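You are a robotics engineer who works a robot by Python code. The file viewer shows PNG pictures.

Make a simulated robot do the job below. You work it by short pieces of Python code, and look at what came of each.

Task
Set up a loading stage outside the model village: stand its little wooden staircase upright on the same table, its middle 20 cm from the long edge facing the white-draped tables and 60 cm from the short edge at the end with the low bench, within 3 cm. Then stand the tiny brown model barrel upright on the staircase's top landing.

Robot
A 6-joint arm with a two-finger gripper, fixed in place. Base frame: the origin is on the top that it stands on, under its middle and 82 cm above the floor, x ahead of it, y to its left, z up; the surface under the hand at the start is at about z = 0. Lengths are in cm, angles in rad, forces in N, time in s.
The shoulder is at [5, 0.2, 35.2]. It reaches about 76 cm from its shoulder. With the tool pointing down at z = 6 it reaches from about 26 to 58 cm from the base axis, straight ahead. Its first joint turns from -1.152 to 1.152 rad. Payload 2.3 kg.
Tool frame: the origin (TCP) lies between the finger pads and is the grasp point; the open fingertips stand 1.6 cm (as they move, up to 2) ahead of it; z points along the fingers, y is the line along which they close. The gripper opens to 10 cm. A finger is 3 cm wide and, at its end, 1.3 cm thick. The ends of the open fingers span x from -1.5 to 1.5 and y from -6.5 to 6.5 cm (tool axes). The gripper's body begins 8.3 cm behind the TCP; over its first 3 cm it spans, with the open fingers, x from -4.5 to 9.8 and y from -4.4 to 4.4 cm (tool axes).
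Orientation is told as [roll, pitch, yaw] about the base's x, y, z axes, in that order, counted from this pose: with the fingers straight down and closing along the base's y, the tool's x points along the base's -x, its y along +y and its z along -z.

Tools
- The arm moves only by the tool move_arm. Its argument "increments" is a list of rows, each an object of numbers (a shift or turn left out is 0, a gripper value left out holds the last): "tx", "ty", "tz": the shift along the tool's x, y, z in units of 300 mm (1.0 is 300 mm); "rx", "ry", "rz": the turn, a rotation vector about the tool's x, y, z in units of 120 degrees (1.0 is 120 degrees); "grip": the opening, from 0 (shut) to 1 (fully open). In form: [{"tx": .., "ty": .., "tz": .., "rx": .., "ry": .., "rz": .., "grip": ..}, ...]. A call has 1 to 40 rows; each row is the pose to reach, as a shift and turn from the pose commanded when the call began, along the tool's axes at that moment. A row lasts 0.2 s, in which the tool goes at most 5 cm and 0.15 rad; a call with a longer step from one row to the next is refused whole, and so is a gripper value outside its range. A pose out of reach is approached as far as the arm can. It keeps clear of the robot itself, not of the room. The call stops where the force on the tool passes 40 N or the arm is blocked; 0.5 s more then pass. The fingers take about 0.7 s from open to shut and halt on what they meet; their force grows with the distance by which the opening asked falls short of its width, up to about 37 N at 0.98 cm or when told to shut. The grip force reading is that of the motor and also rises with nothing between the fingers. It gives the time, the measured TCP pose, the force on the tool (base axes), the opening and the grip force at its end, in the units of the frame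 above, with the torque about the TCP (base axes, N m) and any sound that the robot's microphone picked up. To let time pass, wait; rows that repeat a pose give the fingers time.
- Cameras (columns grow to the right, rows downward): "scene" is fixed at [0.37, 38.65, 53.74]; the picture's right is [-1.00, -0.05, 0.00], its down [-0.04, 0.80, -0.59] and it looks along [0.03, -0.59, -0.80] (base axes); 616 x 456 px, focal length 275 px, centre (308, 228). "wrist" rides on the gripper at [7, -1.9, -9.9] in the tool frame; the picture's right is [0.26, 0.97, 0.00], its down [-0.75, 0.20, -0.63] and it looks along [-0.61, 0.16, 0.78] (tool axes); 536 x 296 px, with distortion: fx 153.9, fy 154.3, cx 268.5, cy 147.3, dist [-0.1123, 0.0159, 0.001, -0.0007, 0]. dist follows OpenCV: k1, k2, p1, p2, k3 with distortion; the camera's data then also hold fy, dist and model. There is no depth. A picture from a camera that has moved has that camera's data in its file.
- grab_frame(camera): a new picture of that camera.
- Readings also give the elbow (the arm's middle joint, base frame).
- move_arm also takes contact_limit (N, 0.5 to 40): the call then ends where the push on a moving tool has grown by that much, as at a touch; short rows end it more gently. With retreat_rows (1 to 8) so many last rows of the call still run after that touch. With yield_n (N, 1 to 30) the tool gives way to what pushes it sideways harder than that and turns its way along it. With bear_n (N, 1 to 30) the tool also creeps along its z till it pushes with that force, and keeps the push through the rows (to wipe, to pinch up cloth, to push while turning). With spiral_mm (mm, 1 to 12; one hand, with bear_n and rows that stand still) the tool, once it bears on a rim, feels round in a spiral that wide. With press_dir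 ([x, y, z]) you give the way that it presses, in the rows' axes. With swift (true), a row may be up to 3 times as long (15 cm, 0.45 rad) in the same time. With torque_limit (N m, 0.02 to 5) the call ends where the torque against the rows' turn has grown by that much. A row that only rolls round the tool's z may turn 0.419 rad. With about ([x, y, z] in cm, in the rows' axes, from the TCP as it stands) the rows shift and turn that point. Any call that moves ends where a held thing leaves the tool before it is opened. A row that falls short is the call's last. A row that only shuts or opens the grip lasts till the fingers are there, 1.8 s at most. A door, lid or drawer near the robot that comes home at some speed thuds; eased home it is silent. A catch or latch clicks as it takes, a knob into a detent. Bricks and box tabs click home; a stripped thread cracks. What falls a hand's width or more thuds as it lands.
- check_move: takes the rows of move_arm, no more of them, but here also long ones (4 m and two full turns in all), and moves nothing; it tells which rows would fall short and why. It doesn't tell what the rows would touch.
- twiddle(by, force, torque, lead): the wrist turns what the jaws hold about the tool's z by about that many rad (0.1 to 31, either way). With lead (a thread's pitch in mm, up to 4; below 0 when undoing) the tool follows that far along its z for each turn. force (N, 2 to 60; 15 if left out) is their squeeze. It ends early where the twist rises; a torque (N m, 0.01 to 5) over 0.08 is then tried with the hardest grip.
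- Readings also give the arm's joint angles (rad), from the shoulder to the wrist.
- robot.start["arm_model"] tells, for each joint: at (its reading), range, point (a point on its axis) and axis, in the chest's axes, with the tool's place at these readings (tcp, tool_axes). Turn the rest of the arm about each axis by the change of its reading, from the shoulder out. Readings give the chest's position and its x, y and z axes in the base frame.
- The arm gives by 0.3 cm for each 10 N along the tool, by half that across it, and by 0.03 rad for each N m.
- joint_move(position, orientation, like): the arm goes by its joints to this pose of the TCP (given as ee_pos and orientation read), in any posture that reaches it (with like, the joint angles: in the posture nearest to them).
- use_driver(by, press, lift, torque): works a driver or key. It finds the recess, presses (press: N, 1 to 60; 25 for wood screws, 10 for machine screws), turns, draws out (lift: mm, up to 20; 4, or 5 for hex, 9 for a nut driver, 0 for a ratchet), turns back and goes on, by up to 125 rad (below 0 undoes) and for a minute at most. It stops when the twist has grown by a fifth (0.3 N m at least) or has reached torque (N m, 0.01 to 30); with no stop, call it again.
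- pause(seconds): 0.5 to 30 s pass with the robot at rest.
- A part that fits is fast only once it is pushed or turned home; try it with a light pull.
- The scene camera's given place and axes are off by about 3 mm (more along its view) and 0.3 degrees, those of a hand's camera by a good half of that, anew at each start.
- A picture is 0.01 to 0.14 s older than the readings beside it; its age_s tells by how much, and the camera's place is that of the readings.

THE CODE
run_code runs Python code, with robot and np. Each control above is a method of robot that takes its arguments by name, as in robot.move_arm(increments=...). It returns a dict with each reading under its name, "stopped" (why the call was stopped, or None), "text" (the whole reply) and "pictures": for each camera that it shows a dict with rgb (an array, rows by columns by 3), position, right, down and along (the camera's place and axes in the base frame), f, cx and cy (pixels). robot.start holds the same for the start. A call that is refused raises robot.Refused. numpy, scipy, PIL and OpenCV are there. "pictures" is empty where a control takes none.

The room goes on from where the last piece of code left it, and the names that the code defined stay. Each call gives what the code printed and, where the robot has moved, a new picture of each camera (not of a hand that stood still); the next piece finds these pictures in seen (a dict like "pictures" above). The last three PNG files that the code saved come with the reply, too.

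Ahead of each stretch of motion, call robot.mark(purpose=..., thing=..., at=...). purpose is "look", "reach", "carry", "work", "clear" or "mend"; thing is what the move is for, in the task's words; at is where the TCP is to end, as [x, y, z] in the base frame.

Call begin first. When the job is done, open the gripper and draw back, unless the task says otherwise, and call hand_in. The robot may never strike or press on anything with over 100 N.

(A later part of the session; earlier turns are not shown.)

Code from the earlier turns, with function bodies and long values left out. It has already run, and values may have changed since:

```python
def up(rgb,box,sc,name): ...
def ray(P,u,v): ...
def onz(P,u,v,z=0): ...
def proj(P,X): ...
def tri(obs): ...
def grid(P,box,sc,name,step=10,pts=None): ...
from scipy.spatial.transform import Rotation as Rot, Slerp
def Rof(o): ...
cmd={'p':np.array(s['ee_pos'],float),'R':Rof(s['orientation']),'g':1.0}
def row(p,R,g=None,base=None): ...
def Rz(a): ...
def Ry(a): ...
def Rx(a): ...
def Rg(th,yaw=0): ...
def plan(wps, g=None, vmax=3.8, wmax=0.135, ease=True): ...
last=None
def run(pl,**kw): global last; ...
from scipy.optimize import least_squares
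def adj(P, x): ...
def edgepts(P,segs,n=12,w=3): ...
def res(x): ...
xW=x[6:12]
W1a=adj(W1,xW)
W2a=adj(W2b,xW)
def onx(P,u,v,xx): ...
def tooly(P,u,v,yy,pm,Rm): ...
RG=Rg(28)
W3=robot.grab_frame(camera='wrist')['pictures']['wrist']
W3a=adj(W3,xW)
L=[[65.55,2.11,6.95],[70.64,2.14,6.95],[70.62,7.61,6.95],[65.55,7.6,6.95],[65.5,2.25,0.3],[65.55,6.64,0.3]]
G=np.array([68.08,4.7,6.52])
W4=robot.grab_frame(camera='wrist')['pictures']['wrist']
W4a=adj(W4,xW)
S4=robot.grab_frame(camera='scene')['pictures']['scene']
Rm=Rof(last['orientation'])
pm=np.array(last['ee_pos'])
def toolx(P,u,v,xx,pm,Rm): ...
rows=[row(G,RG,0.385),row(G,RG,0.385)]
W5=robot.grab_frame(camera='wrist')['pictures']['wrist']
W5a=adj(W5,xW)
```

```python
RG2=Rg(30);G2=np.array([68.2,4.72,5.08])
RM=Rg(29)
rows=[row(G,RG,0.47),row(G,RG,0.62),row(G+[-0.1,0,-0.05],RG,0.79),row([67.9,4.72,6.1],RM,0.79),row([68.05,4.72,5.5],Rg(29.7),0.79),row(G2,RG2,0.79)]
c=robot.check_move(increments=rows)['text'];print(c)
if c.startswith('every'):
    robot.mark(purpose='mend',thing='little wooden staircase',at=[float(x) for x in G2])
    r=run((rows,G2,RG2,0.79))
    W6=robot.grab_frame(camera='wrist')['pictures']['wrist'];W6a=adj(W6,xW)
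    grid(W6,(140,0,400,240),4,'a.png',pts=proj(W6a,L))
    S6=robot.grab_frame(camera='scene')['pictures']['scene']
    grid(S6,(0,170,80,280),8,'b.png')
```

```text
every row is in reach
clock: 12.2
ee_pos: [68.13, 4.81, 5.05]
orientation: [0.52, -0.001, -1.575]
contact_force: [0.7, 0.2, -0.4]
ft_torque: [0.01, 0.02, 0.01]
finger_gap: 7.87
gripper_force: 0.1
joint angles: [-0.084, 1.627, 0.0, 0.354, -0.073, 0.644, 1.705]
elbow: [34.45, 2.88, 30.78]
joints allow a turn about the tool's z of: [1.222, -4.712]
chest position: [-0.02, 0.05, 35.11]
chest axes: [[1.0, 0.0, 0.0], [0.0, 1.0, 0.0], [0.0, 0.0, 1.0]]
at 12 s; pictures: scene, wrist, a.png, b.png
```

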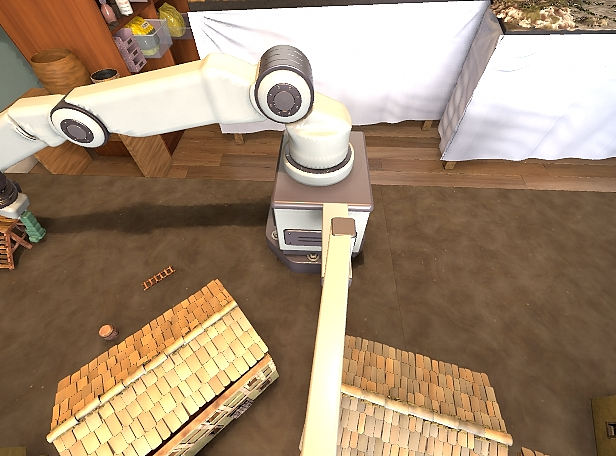

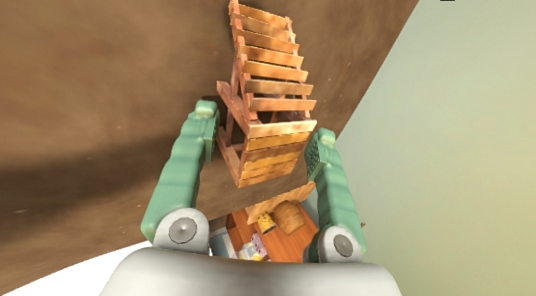

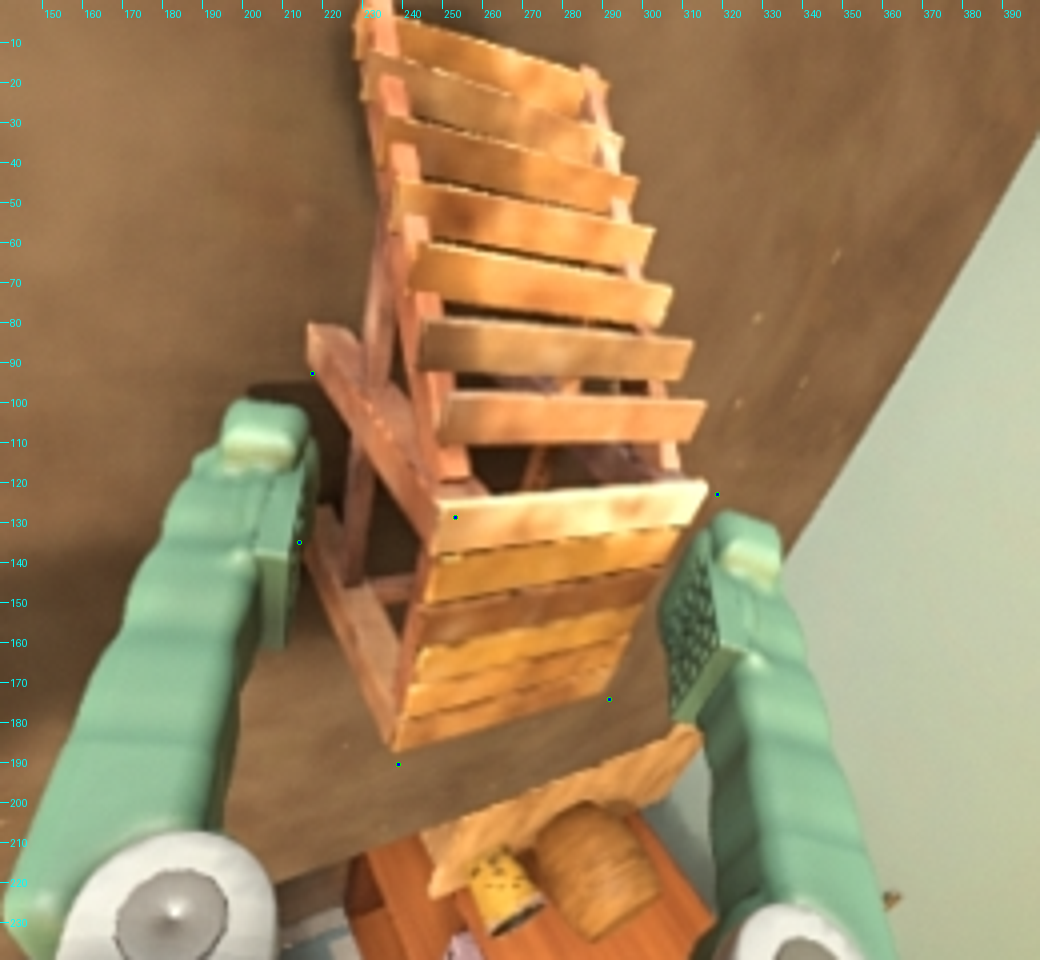

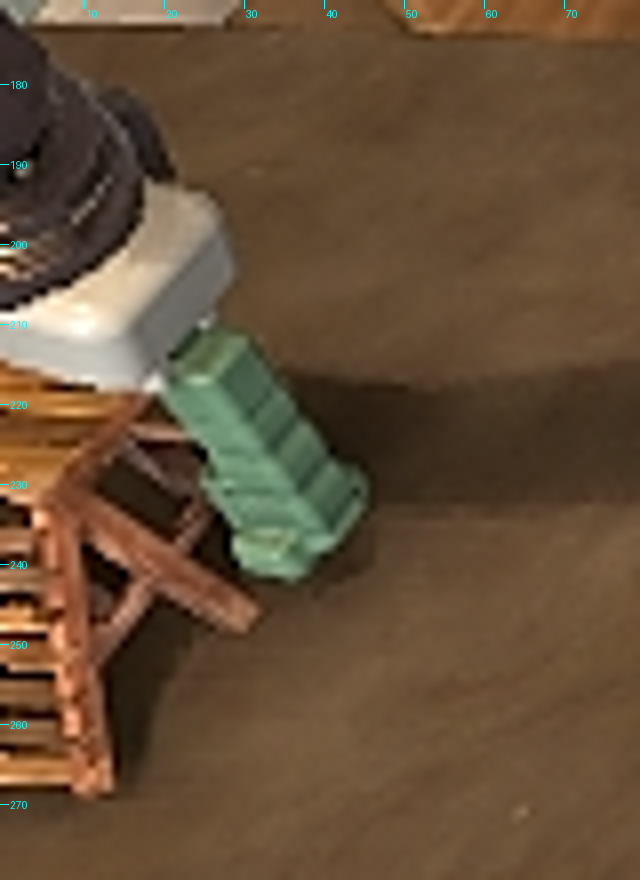

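```python
rows=[row(G2,RG2,g) for g in (0.68,0.61,0.54,0.54)]
robot.mark(purpose='reach',thing='little wooden staircase',at=[float(x) for x in G2])
r=run((rows,G2,RG2,0.54))
W7=robot.grab_frame(camera='wrist')['pictures']['wrist'];W7a=adj(W7,xW)
grid(W7,(140,0,400,240),4,'a.png',pts=proj(W7a,L))
S7=robot.grab_frame(camera='scene')['pictures']['scene']
grid(S7,(0,170,80,280),8,'b.png')
```

```text
clock: 13.5
ee_pos: [68.11, 4.68, 5.52]
orientation: [0.511, 0.001, -1.576]
contact_force: [-4.0, 0.2, 6.6]
mean force: [-1.35, -0.06, 2.83]
ft_torque: [0.0, 0.38, 0.0]
finger_gap: 6.07
gripper_force: 21.1
joint angles: [-0.084, 1.616, 0.0, 0.36, -0.07, 0.66, 1.703]
elbow: [34.47, 3.06, 31.28]
joints allow a turn about the tool's z of: [1.222, -4.712]
chest position: [-0.02, 0.05, 35.11]
chest axes: [[1.0, 0.0, 0.0001], [0.0, 1.0, 0.0], [-0.0001, 0.0, 1.0]]
at 14 s; pictures: scene, wrist, a.png, b.png
```

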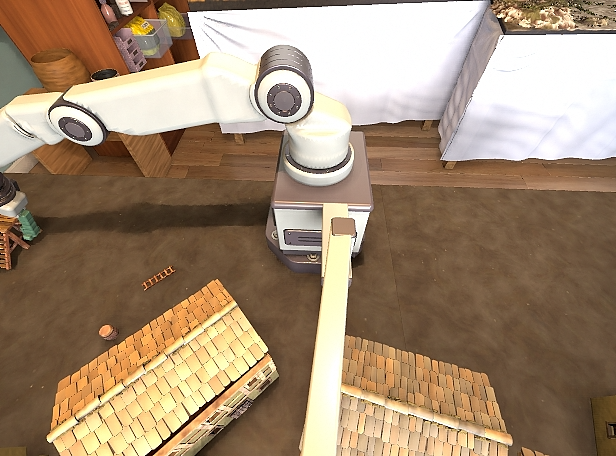

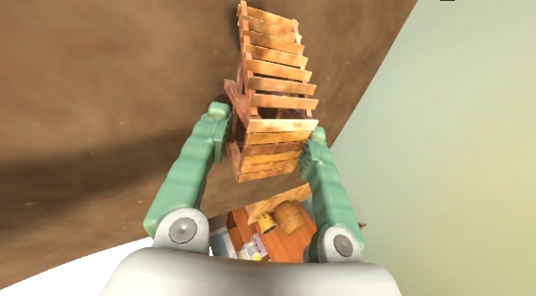

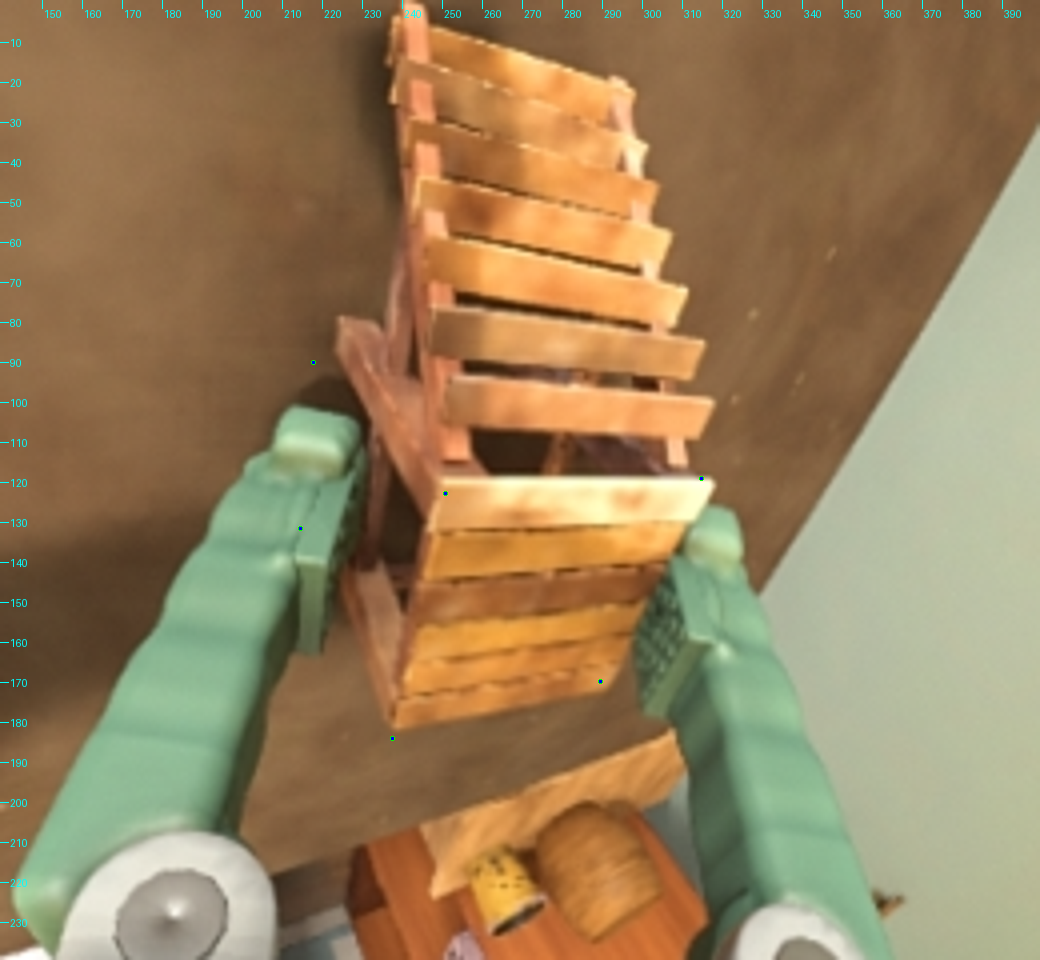

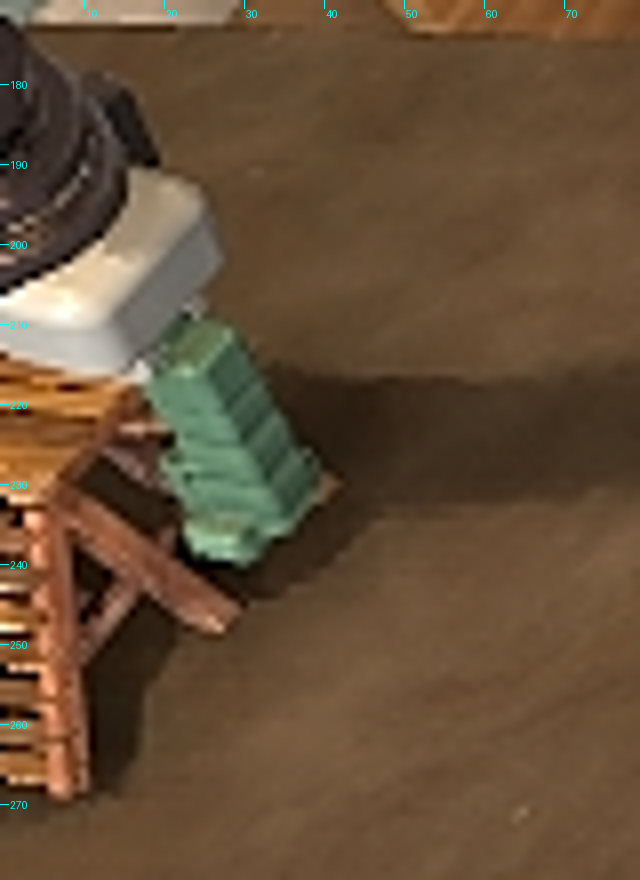

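```python
P1=np.array([65.5,4.6,9.5])
pl=plan([([67.9,4.7,7.0],Rg(29)),(P1,Rg(26))],vmax=2.0,wmax=0.05)
print(robot.check_move(increments=pl[0])['text'])
robot.mark(purpose='carry',thing='little wooden staircase',at=[32.8,2.8,5.5])
r=run(pl)
W8=robot.grab_frame(camera='wrist')['pictures']['wrist'];W8a=adj(W8,xW)
grid(W8,(200,0,340,200),6,'a.png')
grid(W6,(200,0,340,200),6,'b.png')
grid(W3,(200,0,340,200),6,'c.png')
```

```text
every row is in reach
clock: 14.6
ee_pos: [67.96, 4.72, 7.0]
orientation: [0.517, -0.001, -1.577]
contact_force: [0.3, 0.2, 5.8]
ft_torque: [0.02, -0.14, -0.02]
finger_gap: 5.41
gripper_force: 1.4
joint angles: [-0.084, 1.522, 0.0, 0.513, -0.077, 0.593, 1.71]
elbow: [34.65, 2.86, 34.0]
joints allow a turn about the tool's z of: [1.222, -4.712]
chest position: [-0.02, 0.05, 35.11]
chest axes: [[1.0, 0.0, 0.0001], [0.0, 1.0, 0.0], [-0.0001, 0.0, 1.0]]
stopped in row 4: the held thing left the tool; the commanded pose is now the measured one
at 15 s; pictures: scene, wrist, a.png, b.png, c.png
```

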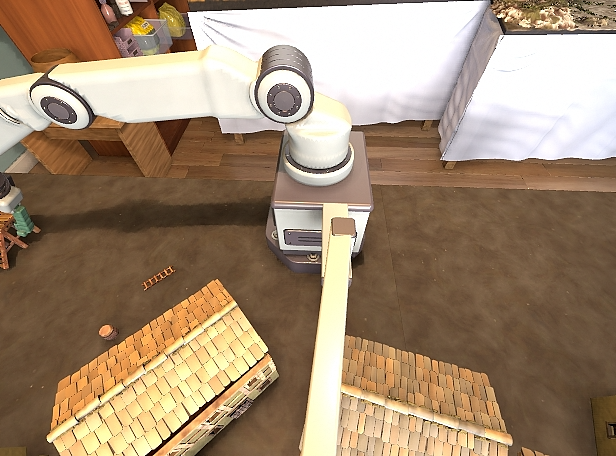

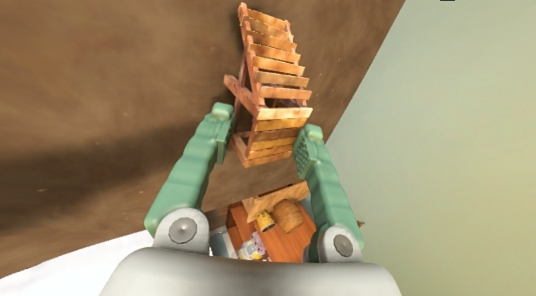

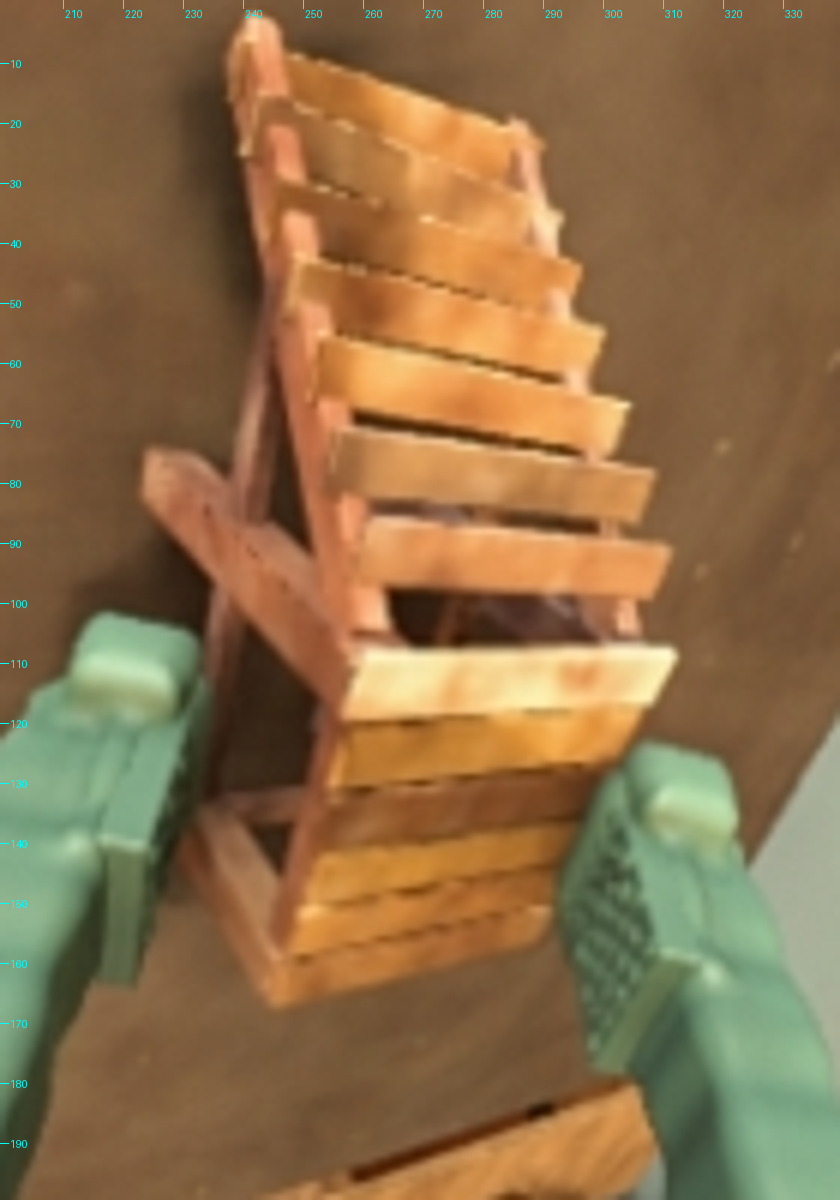

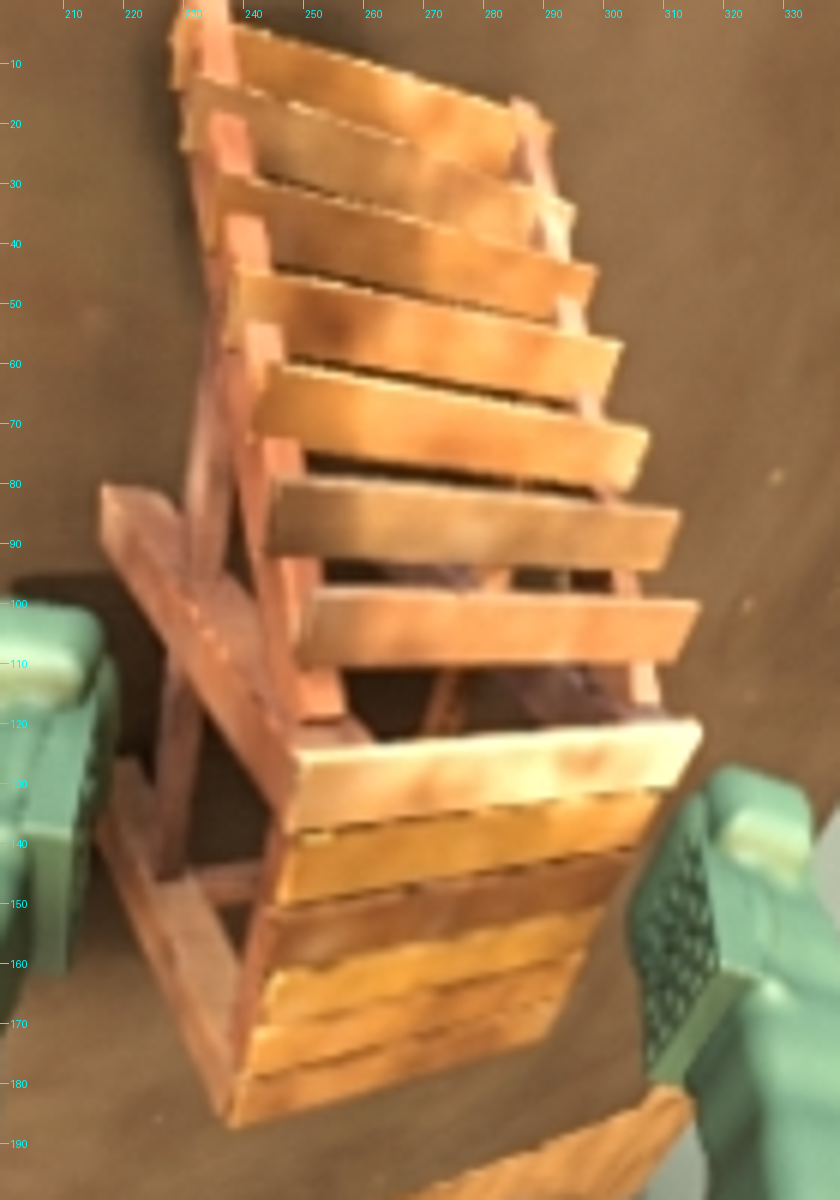

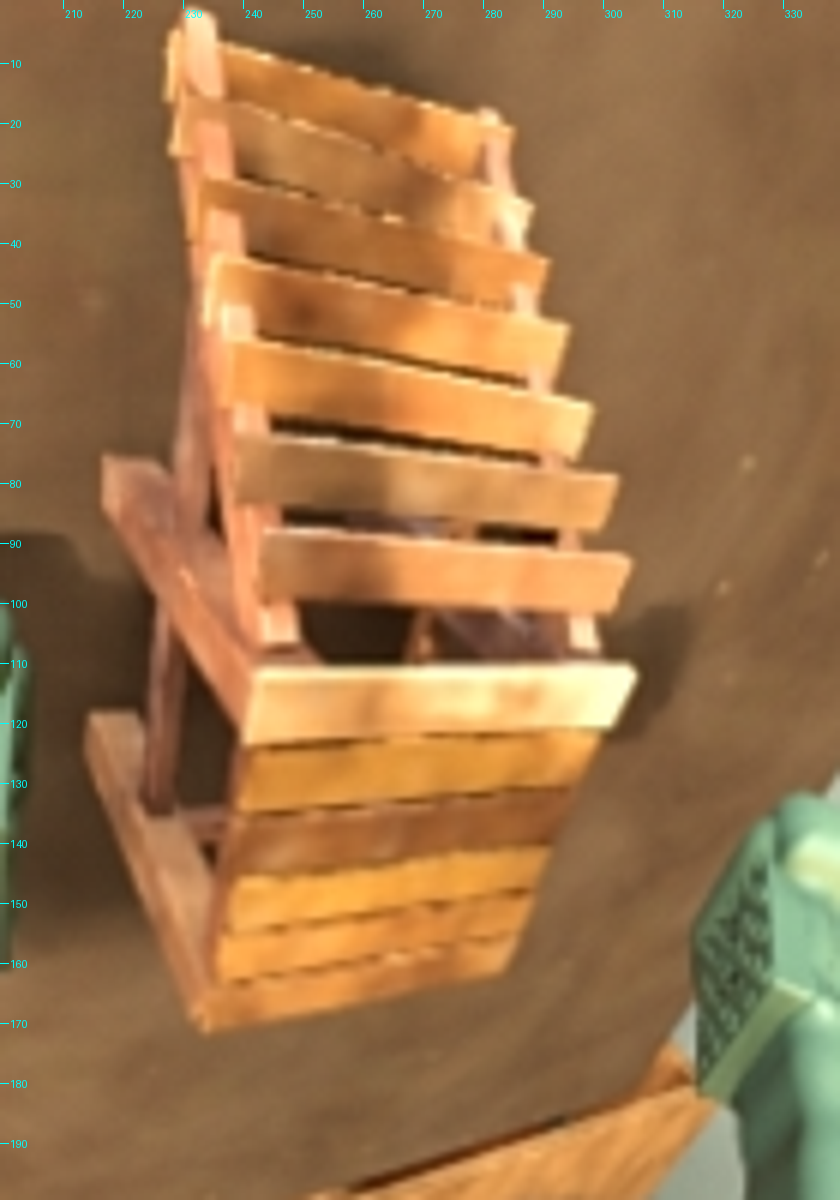

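```python
px={'W3':dict(bn=(233.5,171),bf=(283.5,161),ff=(305.5,110.7),fn=(242,111.3),mf=(216.7,75.7),s1=(304.5,91.7),s7f=(285,21),s7n=(227.7,4.7),bp=(214.3,118.5)),
'W6':dict(bn=(238.3,187),bf=(290.5,172.3),ff=(316,119.7),fn=(249.3,124.7),mf=(217,80.5),s1=(316,99.7),s7f=(291.5,20)),
'W7':dict(bn=(238,181.5),bf=(291,171.5),ff=(317.3,119.5),fn=(249.3,119),mf=(224,79),s1=(317.7,99),s7f=(298,22),s7n=(237.5,4.5)),
'W8':dict(bn=(245.7,167),ff=(312.3,107.5),fn=(259.5,108),mf=(223.7,74.5),s1=(311.3,90.5),s7f=(290,23),s7n=(239,6.5)),
'W2':dict(bn=(283.5,91.7),bf=(340,100.3),ff=(380.3,22),bp=(256.5,53)),
'W1':dict(bn=(239.5,119.8),bf=(275,118.8),ff=(287.5,77.5),fn=(246,73.3),mf=(228.5,58.3),s1=(286.6,65.8),s7f=(274.6,20.5),bp=(224.7,90))}
CW={'W1':W1a,'W2':W2a,'W3':W3a,'W6':W6a,'W7':W7a,'W8':W8a}
keys=['bn','bf','ff','fn','mf','s1','s7f','s7n','bp']
M0=np.array([[65.55,2.1,6.9],[70.6,2.1,6.9],[70.6,7.6,6.9],[65.55,7.6,6.9],[65.55,7.5,0.2],[70.6,8.5,6],[70.5,12.8,1],[65.6,12.8,1],[65.55,3,0.2]])
def resm(x):
    M=x[:27].reshape(9,3);t=np.r_[x[27:29],0];t6=np.r_[x[29:31],0];r=[]
    for c,tt in (('W1',t),('W2',0),('W3',0),('W6',t6)):
        for k,uv in px[c].items(): r+=list((proj(CW[c],M[keys.index(k)]+tt)[0]-uv)/0.7)
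    r+=list((M[:4,2]-M[:4,2].mean())/0.05)+[(M[4,2]-M[8,2])/0.05,(M[6,2]-M[7,2])/0.05,(M[4,0]-M[3,0])/0.1,(M[8,0]-M[0,0])/0.1,(M[6,0]-M[2,0])/0.15,(M[5,0]-M[2,0])/0.1,(M[4,2]-0.2)/0.3]
    r+=list((x[27:29]-[-2.47,-6.85])/0.2)+list(x[29:31]/0.15)
    return np.array(r)
so=least_squares(resm,np.r_[M0.ravel(),-2.47,-6.85,0,0]);M=so.x[:27].reshape(9,3)
for k,m in zip(keys,M):print(k,m)
print(so.x[27:],np.sqrt(np.mean(so.fun**2)))
C0=np.array([68.05,7.4,M[4,2]])
def pnp(P,d,x0=None):
    def f(x):
        Rr=Rot.from_rotvec(x[:3]).as_matrix()
        return np.concatenate([proj(P,Rr@(M[keys.index(k)]-C0)+x[3:])[0]-uv for k,uv in d.items()])
    so=least_squares(f,np.r_[0,0,0,C0] if x0 is None else x0)
    return so.x,np.sqrt(np.mean(so.fun**2))
poses={'W6':([68.13,4.81,5.05],[0.52,-0.001,-1.575]),'W7':([68.11,4.68,5.52],[0.511,0.001,-1.576]),'W8':([67.96,4.72,7.0],[0.517,-0.001,-1.577])}
H=M[:4,2].mean()
for c in ('W6','W7','W8'):
    x,e=pnp(CW[c],px[c]);Rr=Rot.from_rotvec(x[:3]).as_matrix();print(c,np.degrees(x[:3]),x[3:],round(e,2))
    pm=np.array(poses[c][0]);Rm=Rof(poses[c][1])
    for n,q in [('F',[70.47,4.8,H]),('N',[65.55,4.8,H-0.6]),('bar',[65.9,4.8,2.9]),('footnear',[65.55,2.2,C0[2]]),('footfar',[70.2,2.2,C0[2]])]:
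        w=Rr@(np.array(q)-C0)+x[3:];print('  ',n,w,Rm.T@(w-pm))
grid(W7,(195,85,335,190),8,'a.png')
S8=seen['scene'];grid(S8,(0,170,80,280),8,'b.png')
```

```text
bn [65.64  2.06  6.76]
bf [70.72  2.08  6.8 ]
ff [70.63  7.63  6.8 ]
fn [65.48  7.55  6.77]
mf [65.51  7.45  0.2 ]
s1 [70.63  8.74  5.95]
s7f [70.63 12.96  0.65]
s7n [65.61 12.82  0.65]
bp [65.57  3.    0.2 ]
[-2.44 -6.92 -0.11  0.15] 0.6380206983020197
W6 [ 0.17 -0.08 -0.19] [68.    7.52  0.11] 0.33
   F [70.41  4.9   6.68] [ 0.09  2.79 -0.28]
   N [65.49  4.91  6.07] [ 0.09 -1.78 -2.2 ]
   bar [65.84  4.92  2.79] [ 0.1  -3.11  0.82]
   footnear [65.49  2.33  0.09] [-2.48 -4.75  3.  ]
   footfar [70.14  2.32  0.09] [-2.48 -0.71  5.31]
W7 [ 0.01 -4.44 -0.38] [68.57  7.53  0.4 ] 0.46
   F [70.46  4.91  7.15] [ 0.25  2.85 -0.27]
   N [65.6   4.95  6.17] [ 0.25 -1.87 -1.79]
   bar [66.21  4.94  2.92] [ 0.25 -2.93  1.33]
   footnear [66.05  2.35  0.21] [-2.35 -4.39  3.63]
   footfar [70.68  2.31  0.57] [-2.36 -0.17  5.58]
W8 [-0.01  2.79 -1.47] [68.94  7.47  0.3 ] 0.41
   F [71.61  4.81  6.76] [0.11 3.05 2.02]
   N [66.67  4.94  6.4 ] [ 0.21 -1.42 -0.11]
   bar [66.86  4.93  3.1 ] [ 0.2  -2.88  2.85]
   footnear [66.31  2.34  0.42] [-2.38 -4.67  4.91]
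   footfar [70.96  2.22  0.2 ] [-2.47 -0.74  7.4 ]
at 15 s; pictures: a.png, b.png
```

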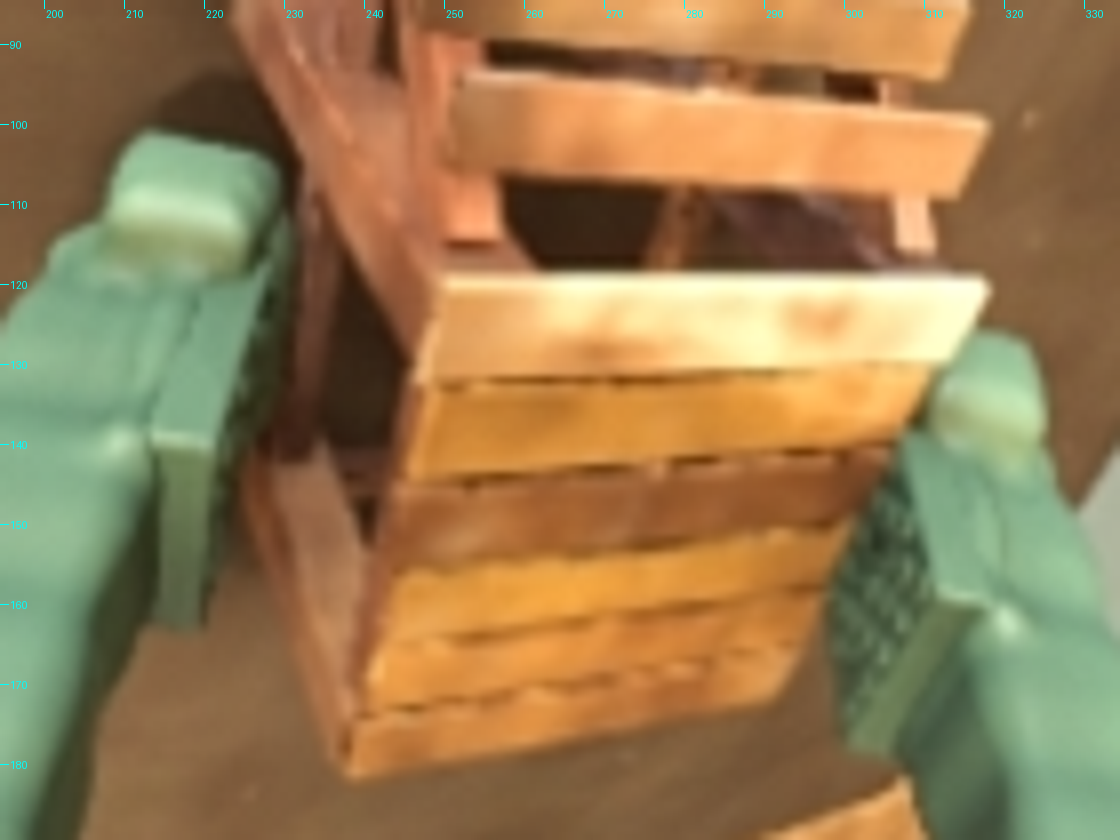

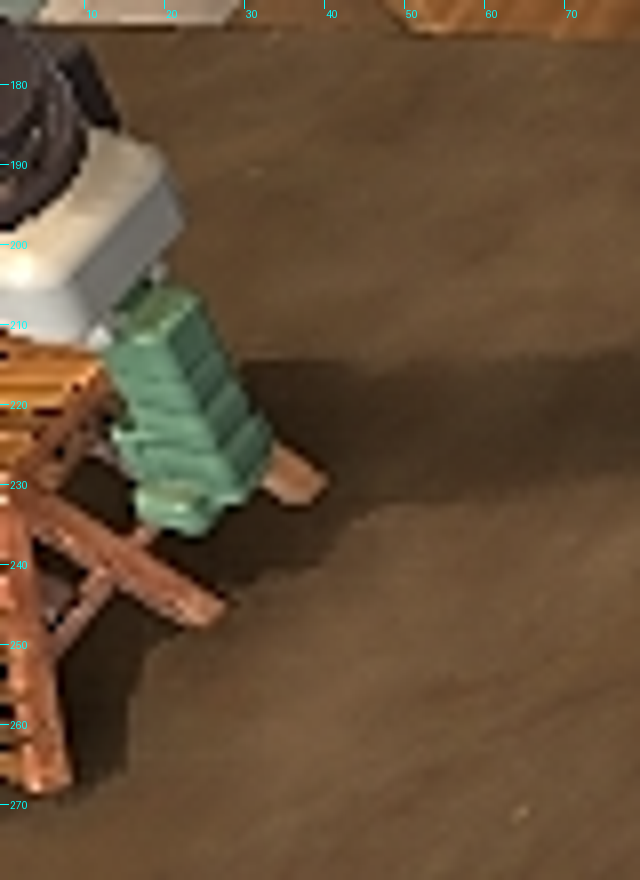

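```python
RG3=Rg(31);G3=np.array([68.33,6.1,5.12])
p0=cmd['p'].copy();Rc=cmd['R'].copy()
rows=[row(p0+[0,0,0.1],Rc,0.64),row(p0+[0.1,0,0.1],Rc,0.80),row([68.2,4.9,6.6],Rg(30),0.80),row([68.25,5.5,6.0],Rg(30.5),0.80),row([68.3,6.0,5.4],RG3,0.80),row(G3,RG3,0.80)]
c=robot.check_move(increments=rows)['text'];print(c)
if c.startswith('every'):
    robot.mark(purpose='mend',thing='little wooden staircase',at=[float(x) for x in G3])
    r=run((rows,G3,RG3,0.80))
    W9=robot.grab_frame(camera='wrist')['pictures']['wrist'];W9a=adj(W9,xW)
    grid(W9,(200,0,340,200),6,'a.png')
    S9=robot.grab_frame(camera='scene')['pictures']['scene']
    grid(S9,(0,170,80,280),8,'b.png')
```

```text
every row is in reach
clock: 16.0
ee_pos: [68.31, 6.24, 4.84]
orientation: [0.53, 0.002, -1.569]
contact_force: [0.1, 0.9, -0.5]
ft_torque: [0.0, 0.01, 0.01]
finger_gap: 8.0
gripper_force: 0.1
joint angles: [-0.106, 1.649, 0.0, 0.321, -0.087, 0.646, 1.731]
elbow: [34.26, 3.7, 30.48]
joints allow a turn about the tool's z of: [1.222, -4.712]
chest position: [-0.02, 0.05, 35.11]
chest axes: [[1.0, 0.0, 0.0], [0.0, 1.0, 0.0], [0.0, 0.0, 1.0]]
at 16 s; pictures: scene, wrist, a.png, b.png
```

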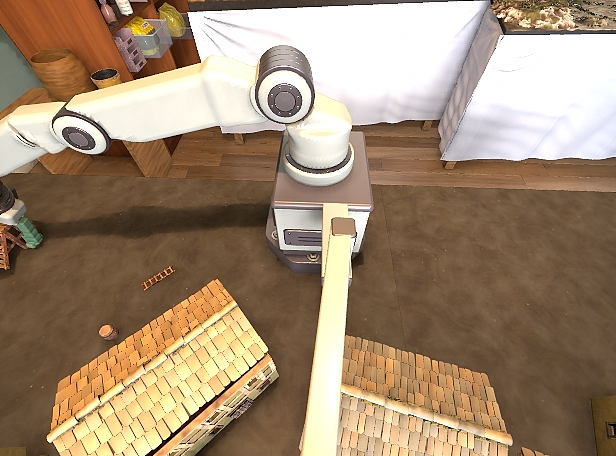

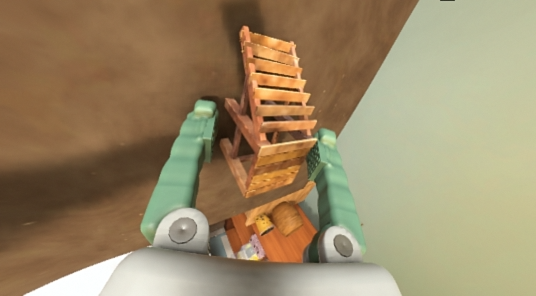

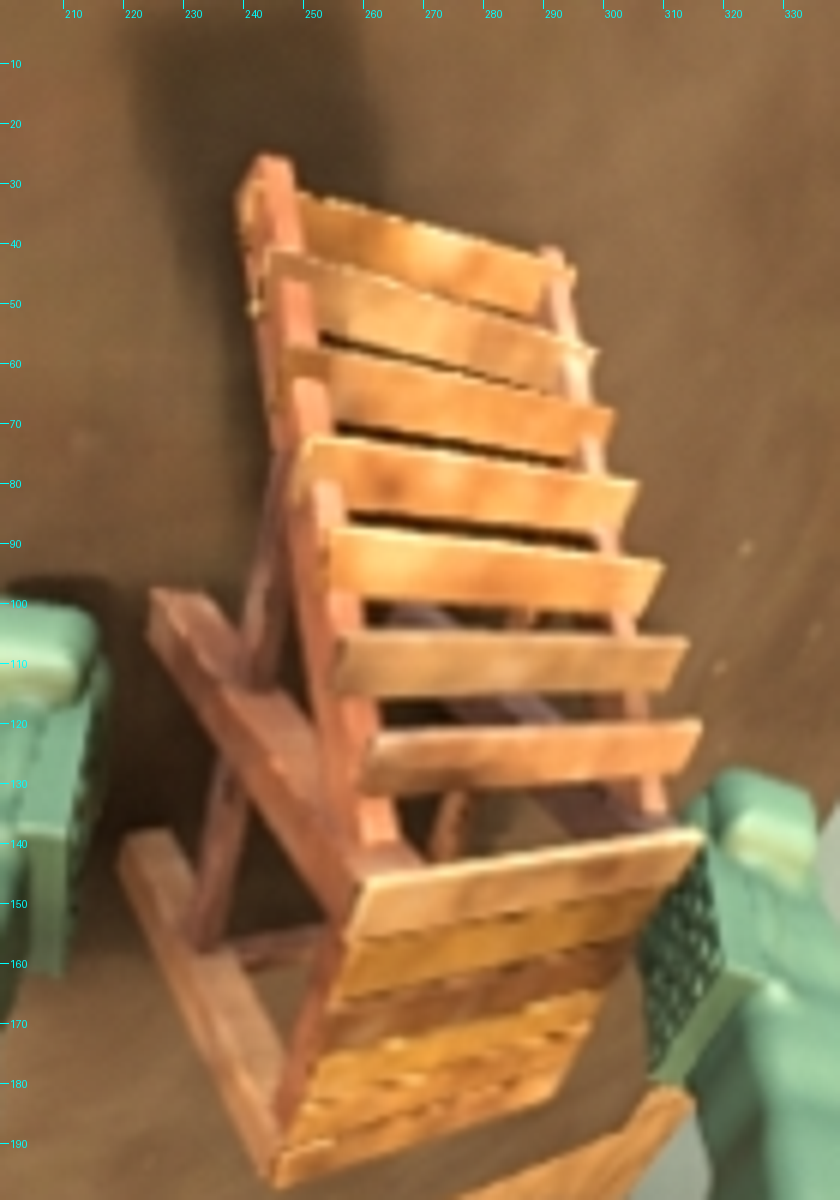

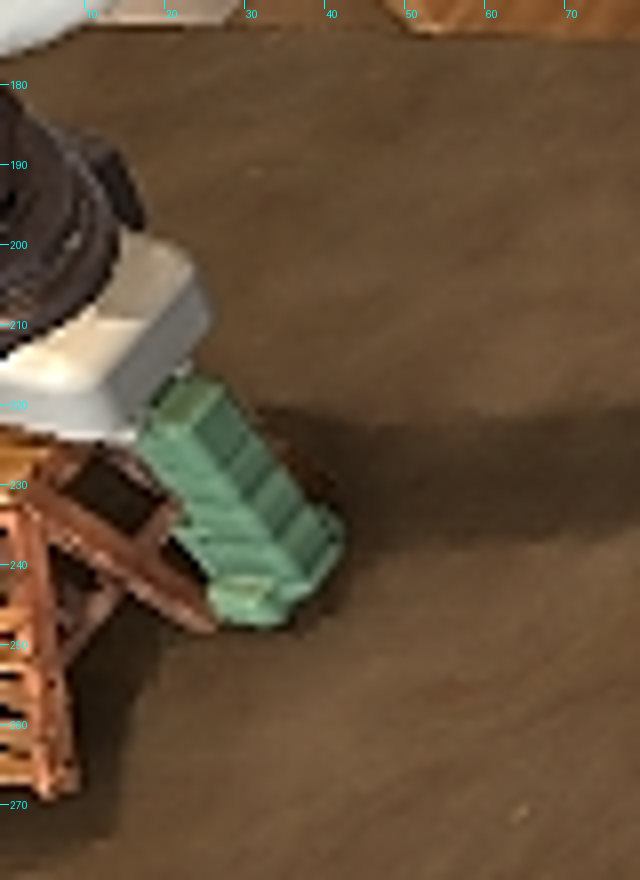

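```python
def report(P,d,r):
    x,e=pnp(P,d);Rr=Rot.from_rotvec(x[:3]).as_matrix();print('rot',np.degrees(x[:3]),'base centre',x[3:],'err',round(e,2))
    pm=np.array(r['ee_pos']);Rm=Rof(r['orientation']);out={}
    for n,q in [('F',[70.5,6.2,H]),('N',[65.52,6.2,H-0.6]),('post3',[65.52,7.0,3.5]),('footnear',[65.52,7.0,C0[2]]),('footfar',[70.2,7.0,C0[2]])]:
        w=Rr@(np.array(q)-C0)+x[3:];out[n]=w;print('  ',n,w,'tool',Rm.T@(w-pm))
    return x,out
px['W9']=dict(bn=(245.3,197),bf=(291.5,182),ff=(316.3,137.5),fn=(260.3,145.7),mf=(224.5,98),s1=(316,119.5),s7f=(295.3,44.3),bp=(219.5,139))
x9,o9=report(W9a,px['W9'],last)
```

```text
rot [-0.02  0.55 -2.08] base centre [68.78  7.51  0.27] err 0.28
   F [71.25  6.23  6.83] tool [-0.01  3.54 -0.23]
   N [66.27  6.41  6.27] tool [ 0.17 -1.03 -2.27]
   post3 [66.27  7.21  3.59] tool [ 0.97 -2.39  0.05]
   footnear [66.24  7.21  0.29] tool [ 0.96 -4.08  2.88]
   footfar [70.92  7.04  0.25] tool [ 0.78 -0.07  5.28]
at 16 s; pictures: none, as the robot has not moved
```

```python
def sync(r): cmd.update(p=np.array(r['ee_pos'],float),R=Rof(r['orientation']))
sync(last)
Pv=np.array([66.24,6.3,0.2]);Fr=o9['F']-Pv;Fr[1]=0
rows=[];seq=[(0,30.4,8.0),(2.5,29.6,8.0),(6,28.6,7.6),(9.5,27.6,7.2),(13,26.5,6.8),(16.5,25.4,6.4),(20,24.3,6.4),(22.5,23.5,6.0),(24,23,6.0)]
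for i,(ph,th,g) in enumerate(seq):
    f=i/(len(seq)-1);R=Rg(th,-2*f);F=Pv+Rz(-2)@Ry(-ph)@Fr;F[1]=6.25
    p=F-R@np.array([0,g/2-0.05,-0.23+0.25*f]);dl=np.radians(th-ph)
    print(ph,th,p,'slack',round(g-(5/np.cos(dl)+2.1*max(0,np.tan(dl))),2))
    rows.append(row(p,R,g/10))
c=robot.check_move(increments=rows)['text'];print(c)
if c.startswith('every'):
    robot.mark(purpose='mend',thing='little wooden staircase',at=[float(x) for x in p])
    r=run((rows,p,R,0.60),contact_limit=7)
    W10=robot.grab_frame(camera='wrist')['pictures']['wrist'];W10a=adj(W10,xW)
    grid(W10,(200,0,340,200),6,'a.png')
    S10=robot.grab_frame(camera='scene')['pictures']['scene']
    grid(S10,(0,170,80,280),8,'b.png')
```

```text
0 30.4 [67.96  6.25  4.63] slack 0.97
2.5 29.6 [67.62  6.26  4.91] slack 1.31
6 28.6 [67.32  6.28  5.37] slack 1.31
9.5 27.6 [67.01  6.29  5.8 ] slack 1.25
13 26.5 [66.68  6.3   6.2 ] slack 1.15
16.5 25.4 [66.35  6.31  6.56] slack 1.01
20 24.3 [65.83  6.32  6.81] slack 1.23
22.5 23.5 [65.63  6.33  7.05] slack 0.96
24 23 [65.4   6.35  7.16] slack 1.0
every row is in reach
clock: 18.3
ee_pos: [65.36, 6.26, 7.24]
orientation: [0.408, -0.002, -1.602]
contact_force: [-0.6, -0.3, 1.8]
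ft_torque: [0.02, -0.11, 0.03]
finger_gap: 6.04
gripper_force: 0.3
joint angles: [-0.115, 1.442, 0.0, 0.642, -0.098, 0.654, 1.782]
elbow: [34.62, 3.91, 36.68]
joints allow a turn about the tool's z of: [1.222, -4.712]
chest position: [-0.02, 0.05, 35.11]
chest axes: [[1.0, 0.0, 0.0], [0.0, 1.0, 0.0], [0.0, 0.0, 1.0]]
at 18 s; pictures: scene, wrist, a.png, b.png
```

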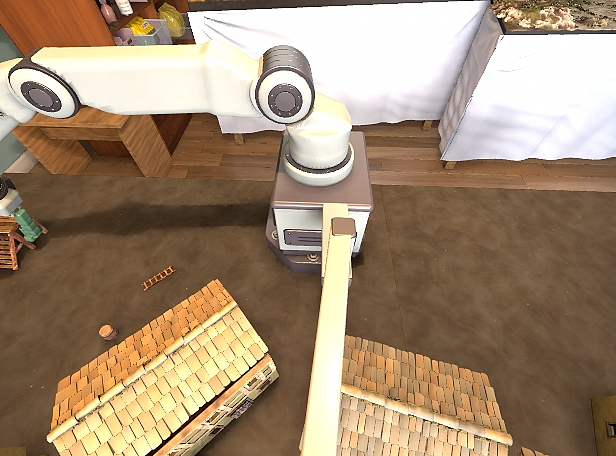

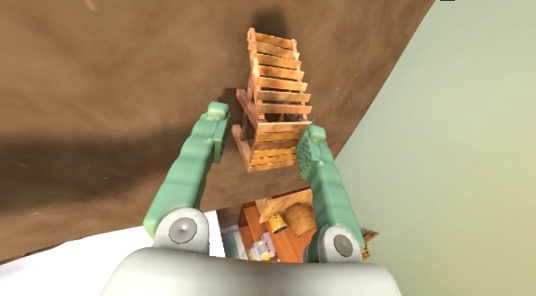

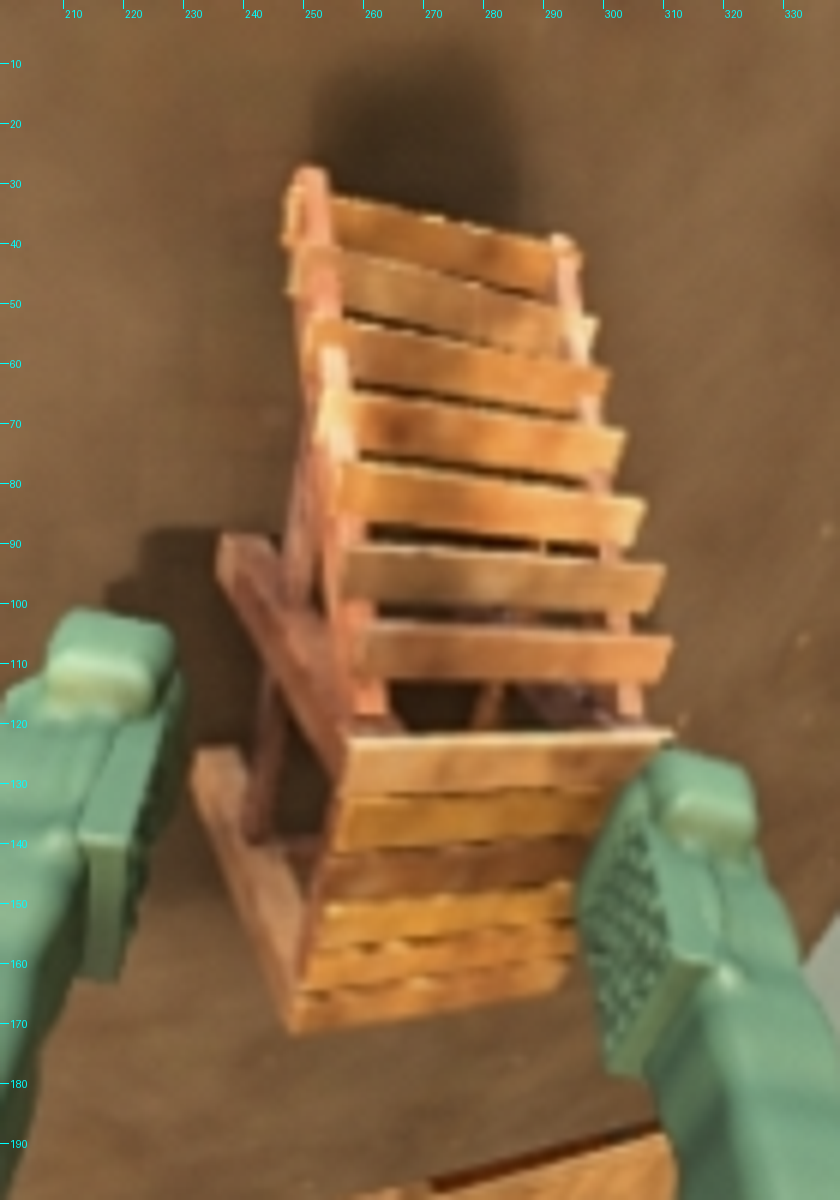

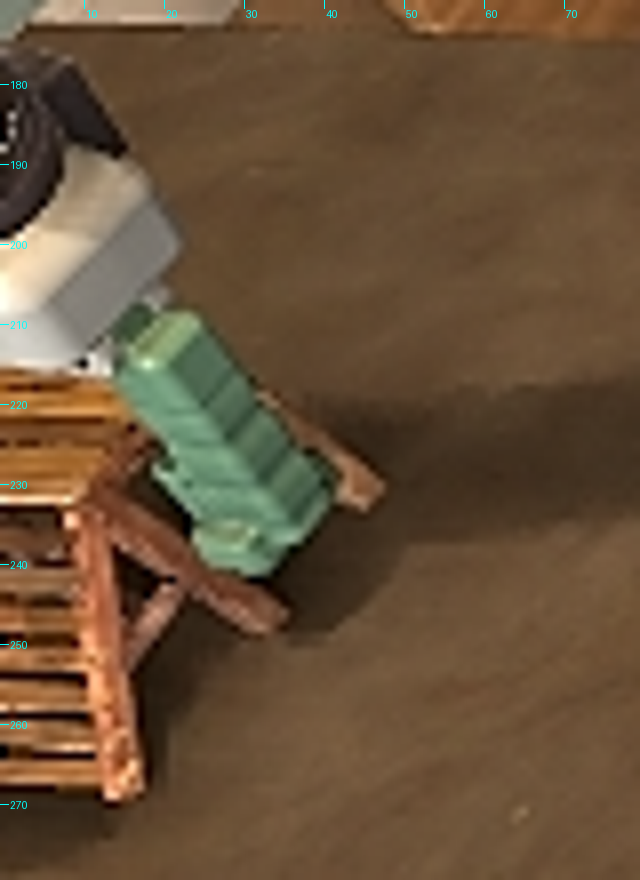

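```python
px['W10']=dict(bn=(248,171.7),bf=(292.7,164),ff=(311.7,121.3),fn=(257.5,122.3),mf=(236.3,88.7),s1=(311.3,105.5),s7f=(296,40.7),bp=(232.3,124))
x10,o10=report(W10a,px['W10'],last)
```

```text
rot [ 0.16  0.01 -0.07] base centre [66.95  7.64  0.35] err 0.26
   F [69.4   6.42  6.92] tool [0.28 3.58 1.89]
   N [64.42  6.42  6.32] tool [ 0.14 -1.23  0.47]
   post3 [64.42  7.23  3.64] tool [ 0.95 -2.31  2.91]
   footnear [64.42  7.24  0.35] tool [ 0.97 -3.62  5.94]
   footfar [69.1   7.24  0.35] tool [1.11 0.67 7.8 ]
at 18 s; pictures: none, as the robot has not moved
```

```python
sync(last)
p0=cmd['p'].copy();Rc=cmd['R'].copy()
G4=np.array([66.58,6.3,5.15]);RG4=Rg(26)
rows=[row(p0+[0,0,0.4],Rc,0.604),row(p0+[0.3,0,0.4],Rg(24,-1),0.80),row([66.0,6.3,6.9],Rg(25),0.80),row([66.4,6.3,5.8],Rg(25.7),0.80),row(G4,RG4,0.80)]
F0=np.array([69.4,6.3,6.85])
gs=[8.0,8.0,7.6,7.6,7.2,7.2,6.8,6.8,6.4,6.4,6.0,6.0]
fs=[0.0,0.07,0.16,0.26,0.36,0.46,0.56,0.66,0.76,0.86,0.95,1.0]
rows2=[];P2=[]
for g,f in zip(gs,fs):
    th=26*(1-f);R=Rg(th);F=F0+[-9.2*f,0,0]
    p=F-R@np.array([0,g/2-0.05,-0.35-0.85*f]);dl=np.radians(th)
    P2.append((p,R,g/10))
    print(round(th,1),p,'slack',round(g-(5/np.cos(dl)+(2.25+0.85*f)*np.tan(dl)),2))
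c=robot.check_move(increments=rows+[row(*q) for q in P2])['text'];print(c)
if c.startswith('every'):
    robot.mark(purpose='mend',thing='little wooden staircase',at=[float(x) for x in G4])
    r=run((rows,G4,RG4,0.80))
    if not r['stopped'] and np.linalg.norm(r['contact_force'])<2.5:
        robot.mark(purpose='work',thing='little wooden staircase',at=[float(x) for x in p])
        r=run(([row(*q) for q in P2],p,R,0.60),contact_limit=8)
    W11=robot.grab_frame(camera='wrist')['pictures']['wrist'];W11a=adj(W11,xW)
    grid(W11,(200,0,340,210),6,'a.png')
    S11=robot.grab_frame(camera='scene')['pictures']['scene']
    grid(S11,(0,170,110,280),8,'b.png')
```

```text
26.0 [66.   6.3  4.8] slack 1.34
24.2 [65.32  6.3   4.86] slack 1.48
21.8 [64.63  6.3   5.  ] slack 1.26
19.2 [63.66  6.3   5.08] slack 1.44
16.6 [62.87  6.3   5.2 ] slack 1.22
14.0 [61.9   6.3   5.27] slack 1.39
11.4 [61.13  6.3   5.38] slack 1.15
8.8 [60.16  6.3   5.44] slack 1.3
6.2 [59.38  6.3   5.52] slack 1.05
3.6 [58.41  6.3   5.57] slack 1.2
1.3 [57.74  6.3   5.63] slack 0.93
0.0 [57.25  6.3   5.65] slack 1.0
every row is in reach
clock: 19.7
ee_pos: [66.46, 6.25, 5.03]
orientation: [0.445, 0.002, -1.575]
contact_force: [0.0, 0.2, -0.4]
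ft_torque: [-0.01, -0.03, 0.03]
finger_gap: 7.96
gripper_force: 0.1
joint angles: [-0.108, 1.566, 0.0, 0.466, -0.077, 0.67, 1.733]
elbow: [34.69, 3.55, 32.72]
joints allow a turn about the tool's z of: [1.222, -4.712]
chest position: [-0.02, 0.05, 35.11]
chest axes: [[1.0, 0.0, 0.0], [0.0, 1.0, 0.0], [0.0, 0.0, 1.0]]
clock: 23.9
ee_pos: [57.11, 6.31, 5.61]
orientation: [-0.005, -0.002, -1.572]
contact_force: [0.2, -0.9, -0.3]
ft_torque: [0.0, 0.0, 0.02]
finger_gap: 5.96
gripper_force: 0.1
joint angles: [-0.11, 1.471, 0.0, 0.569, 0.0, 1.105, 1.682]
elbow: [34.59, 3.77, 35.54]
joints allow a turn about the tool's z of: [1.222, -4.538]
chest position: [-0.02, 0.05, 35.11]
chest axes: [[1.0, 0.0, 0.0], [0.0, 1.0, 0.0], [0.0, 0.0, 1.0]]
at 24 s; pictures: scene, wrist, a.png, b.png
```

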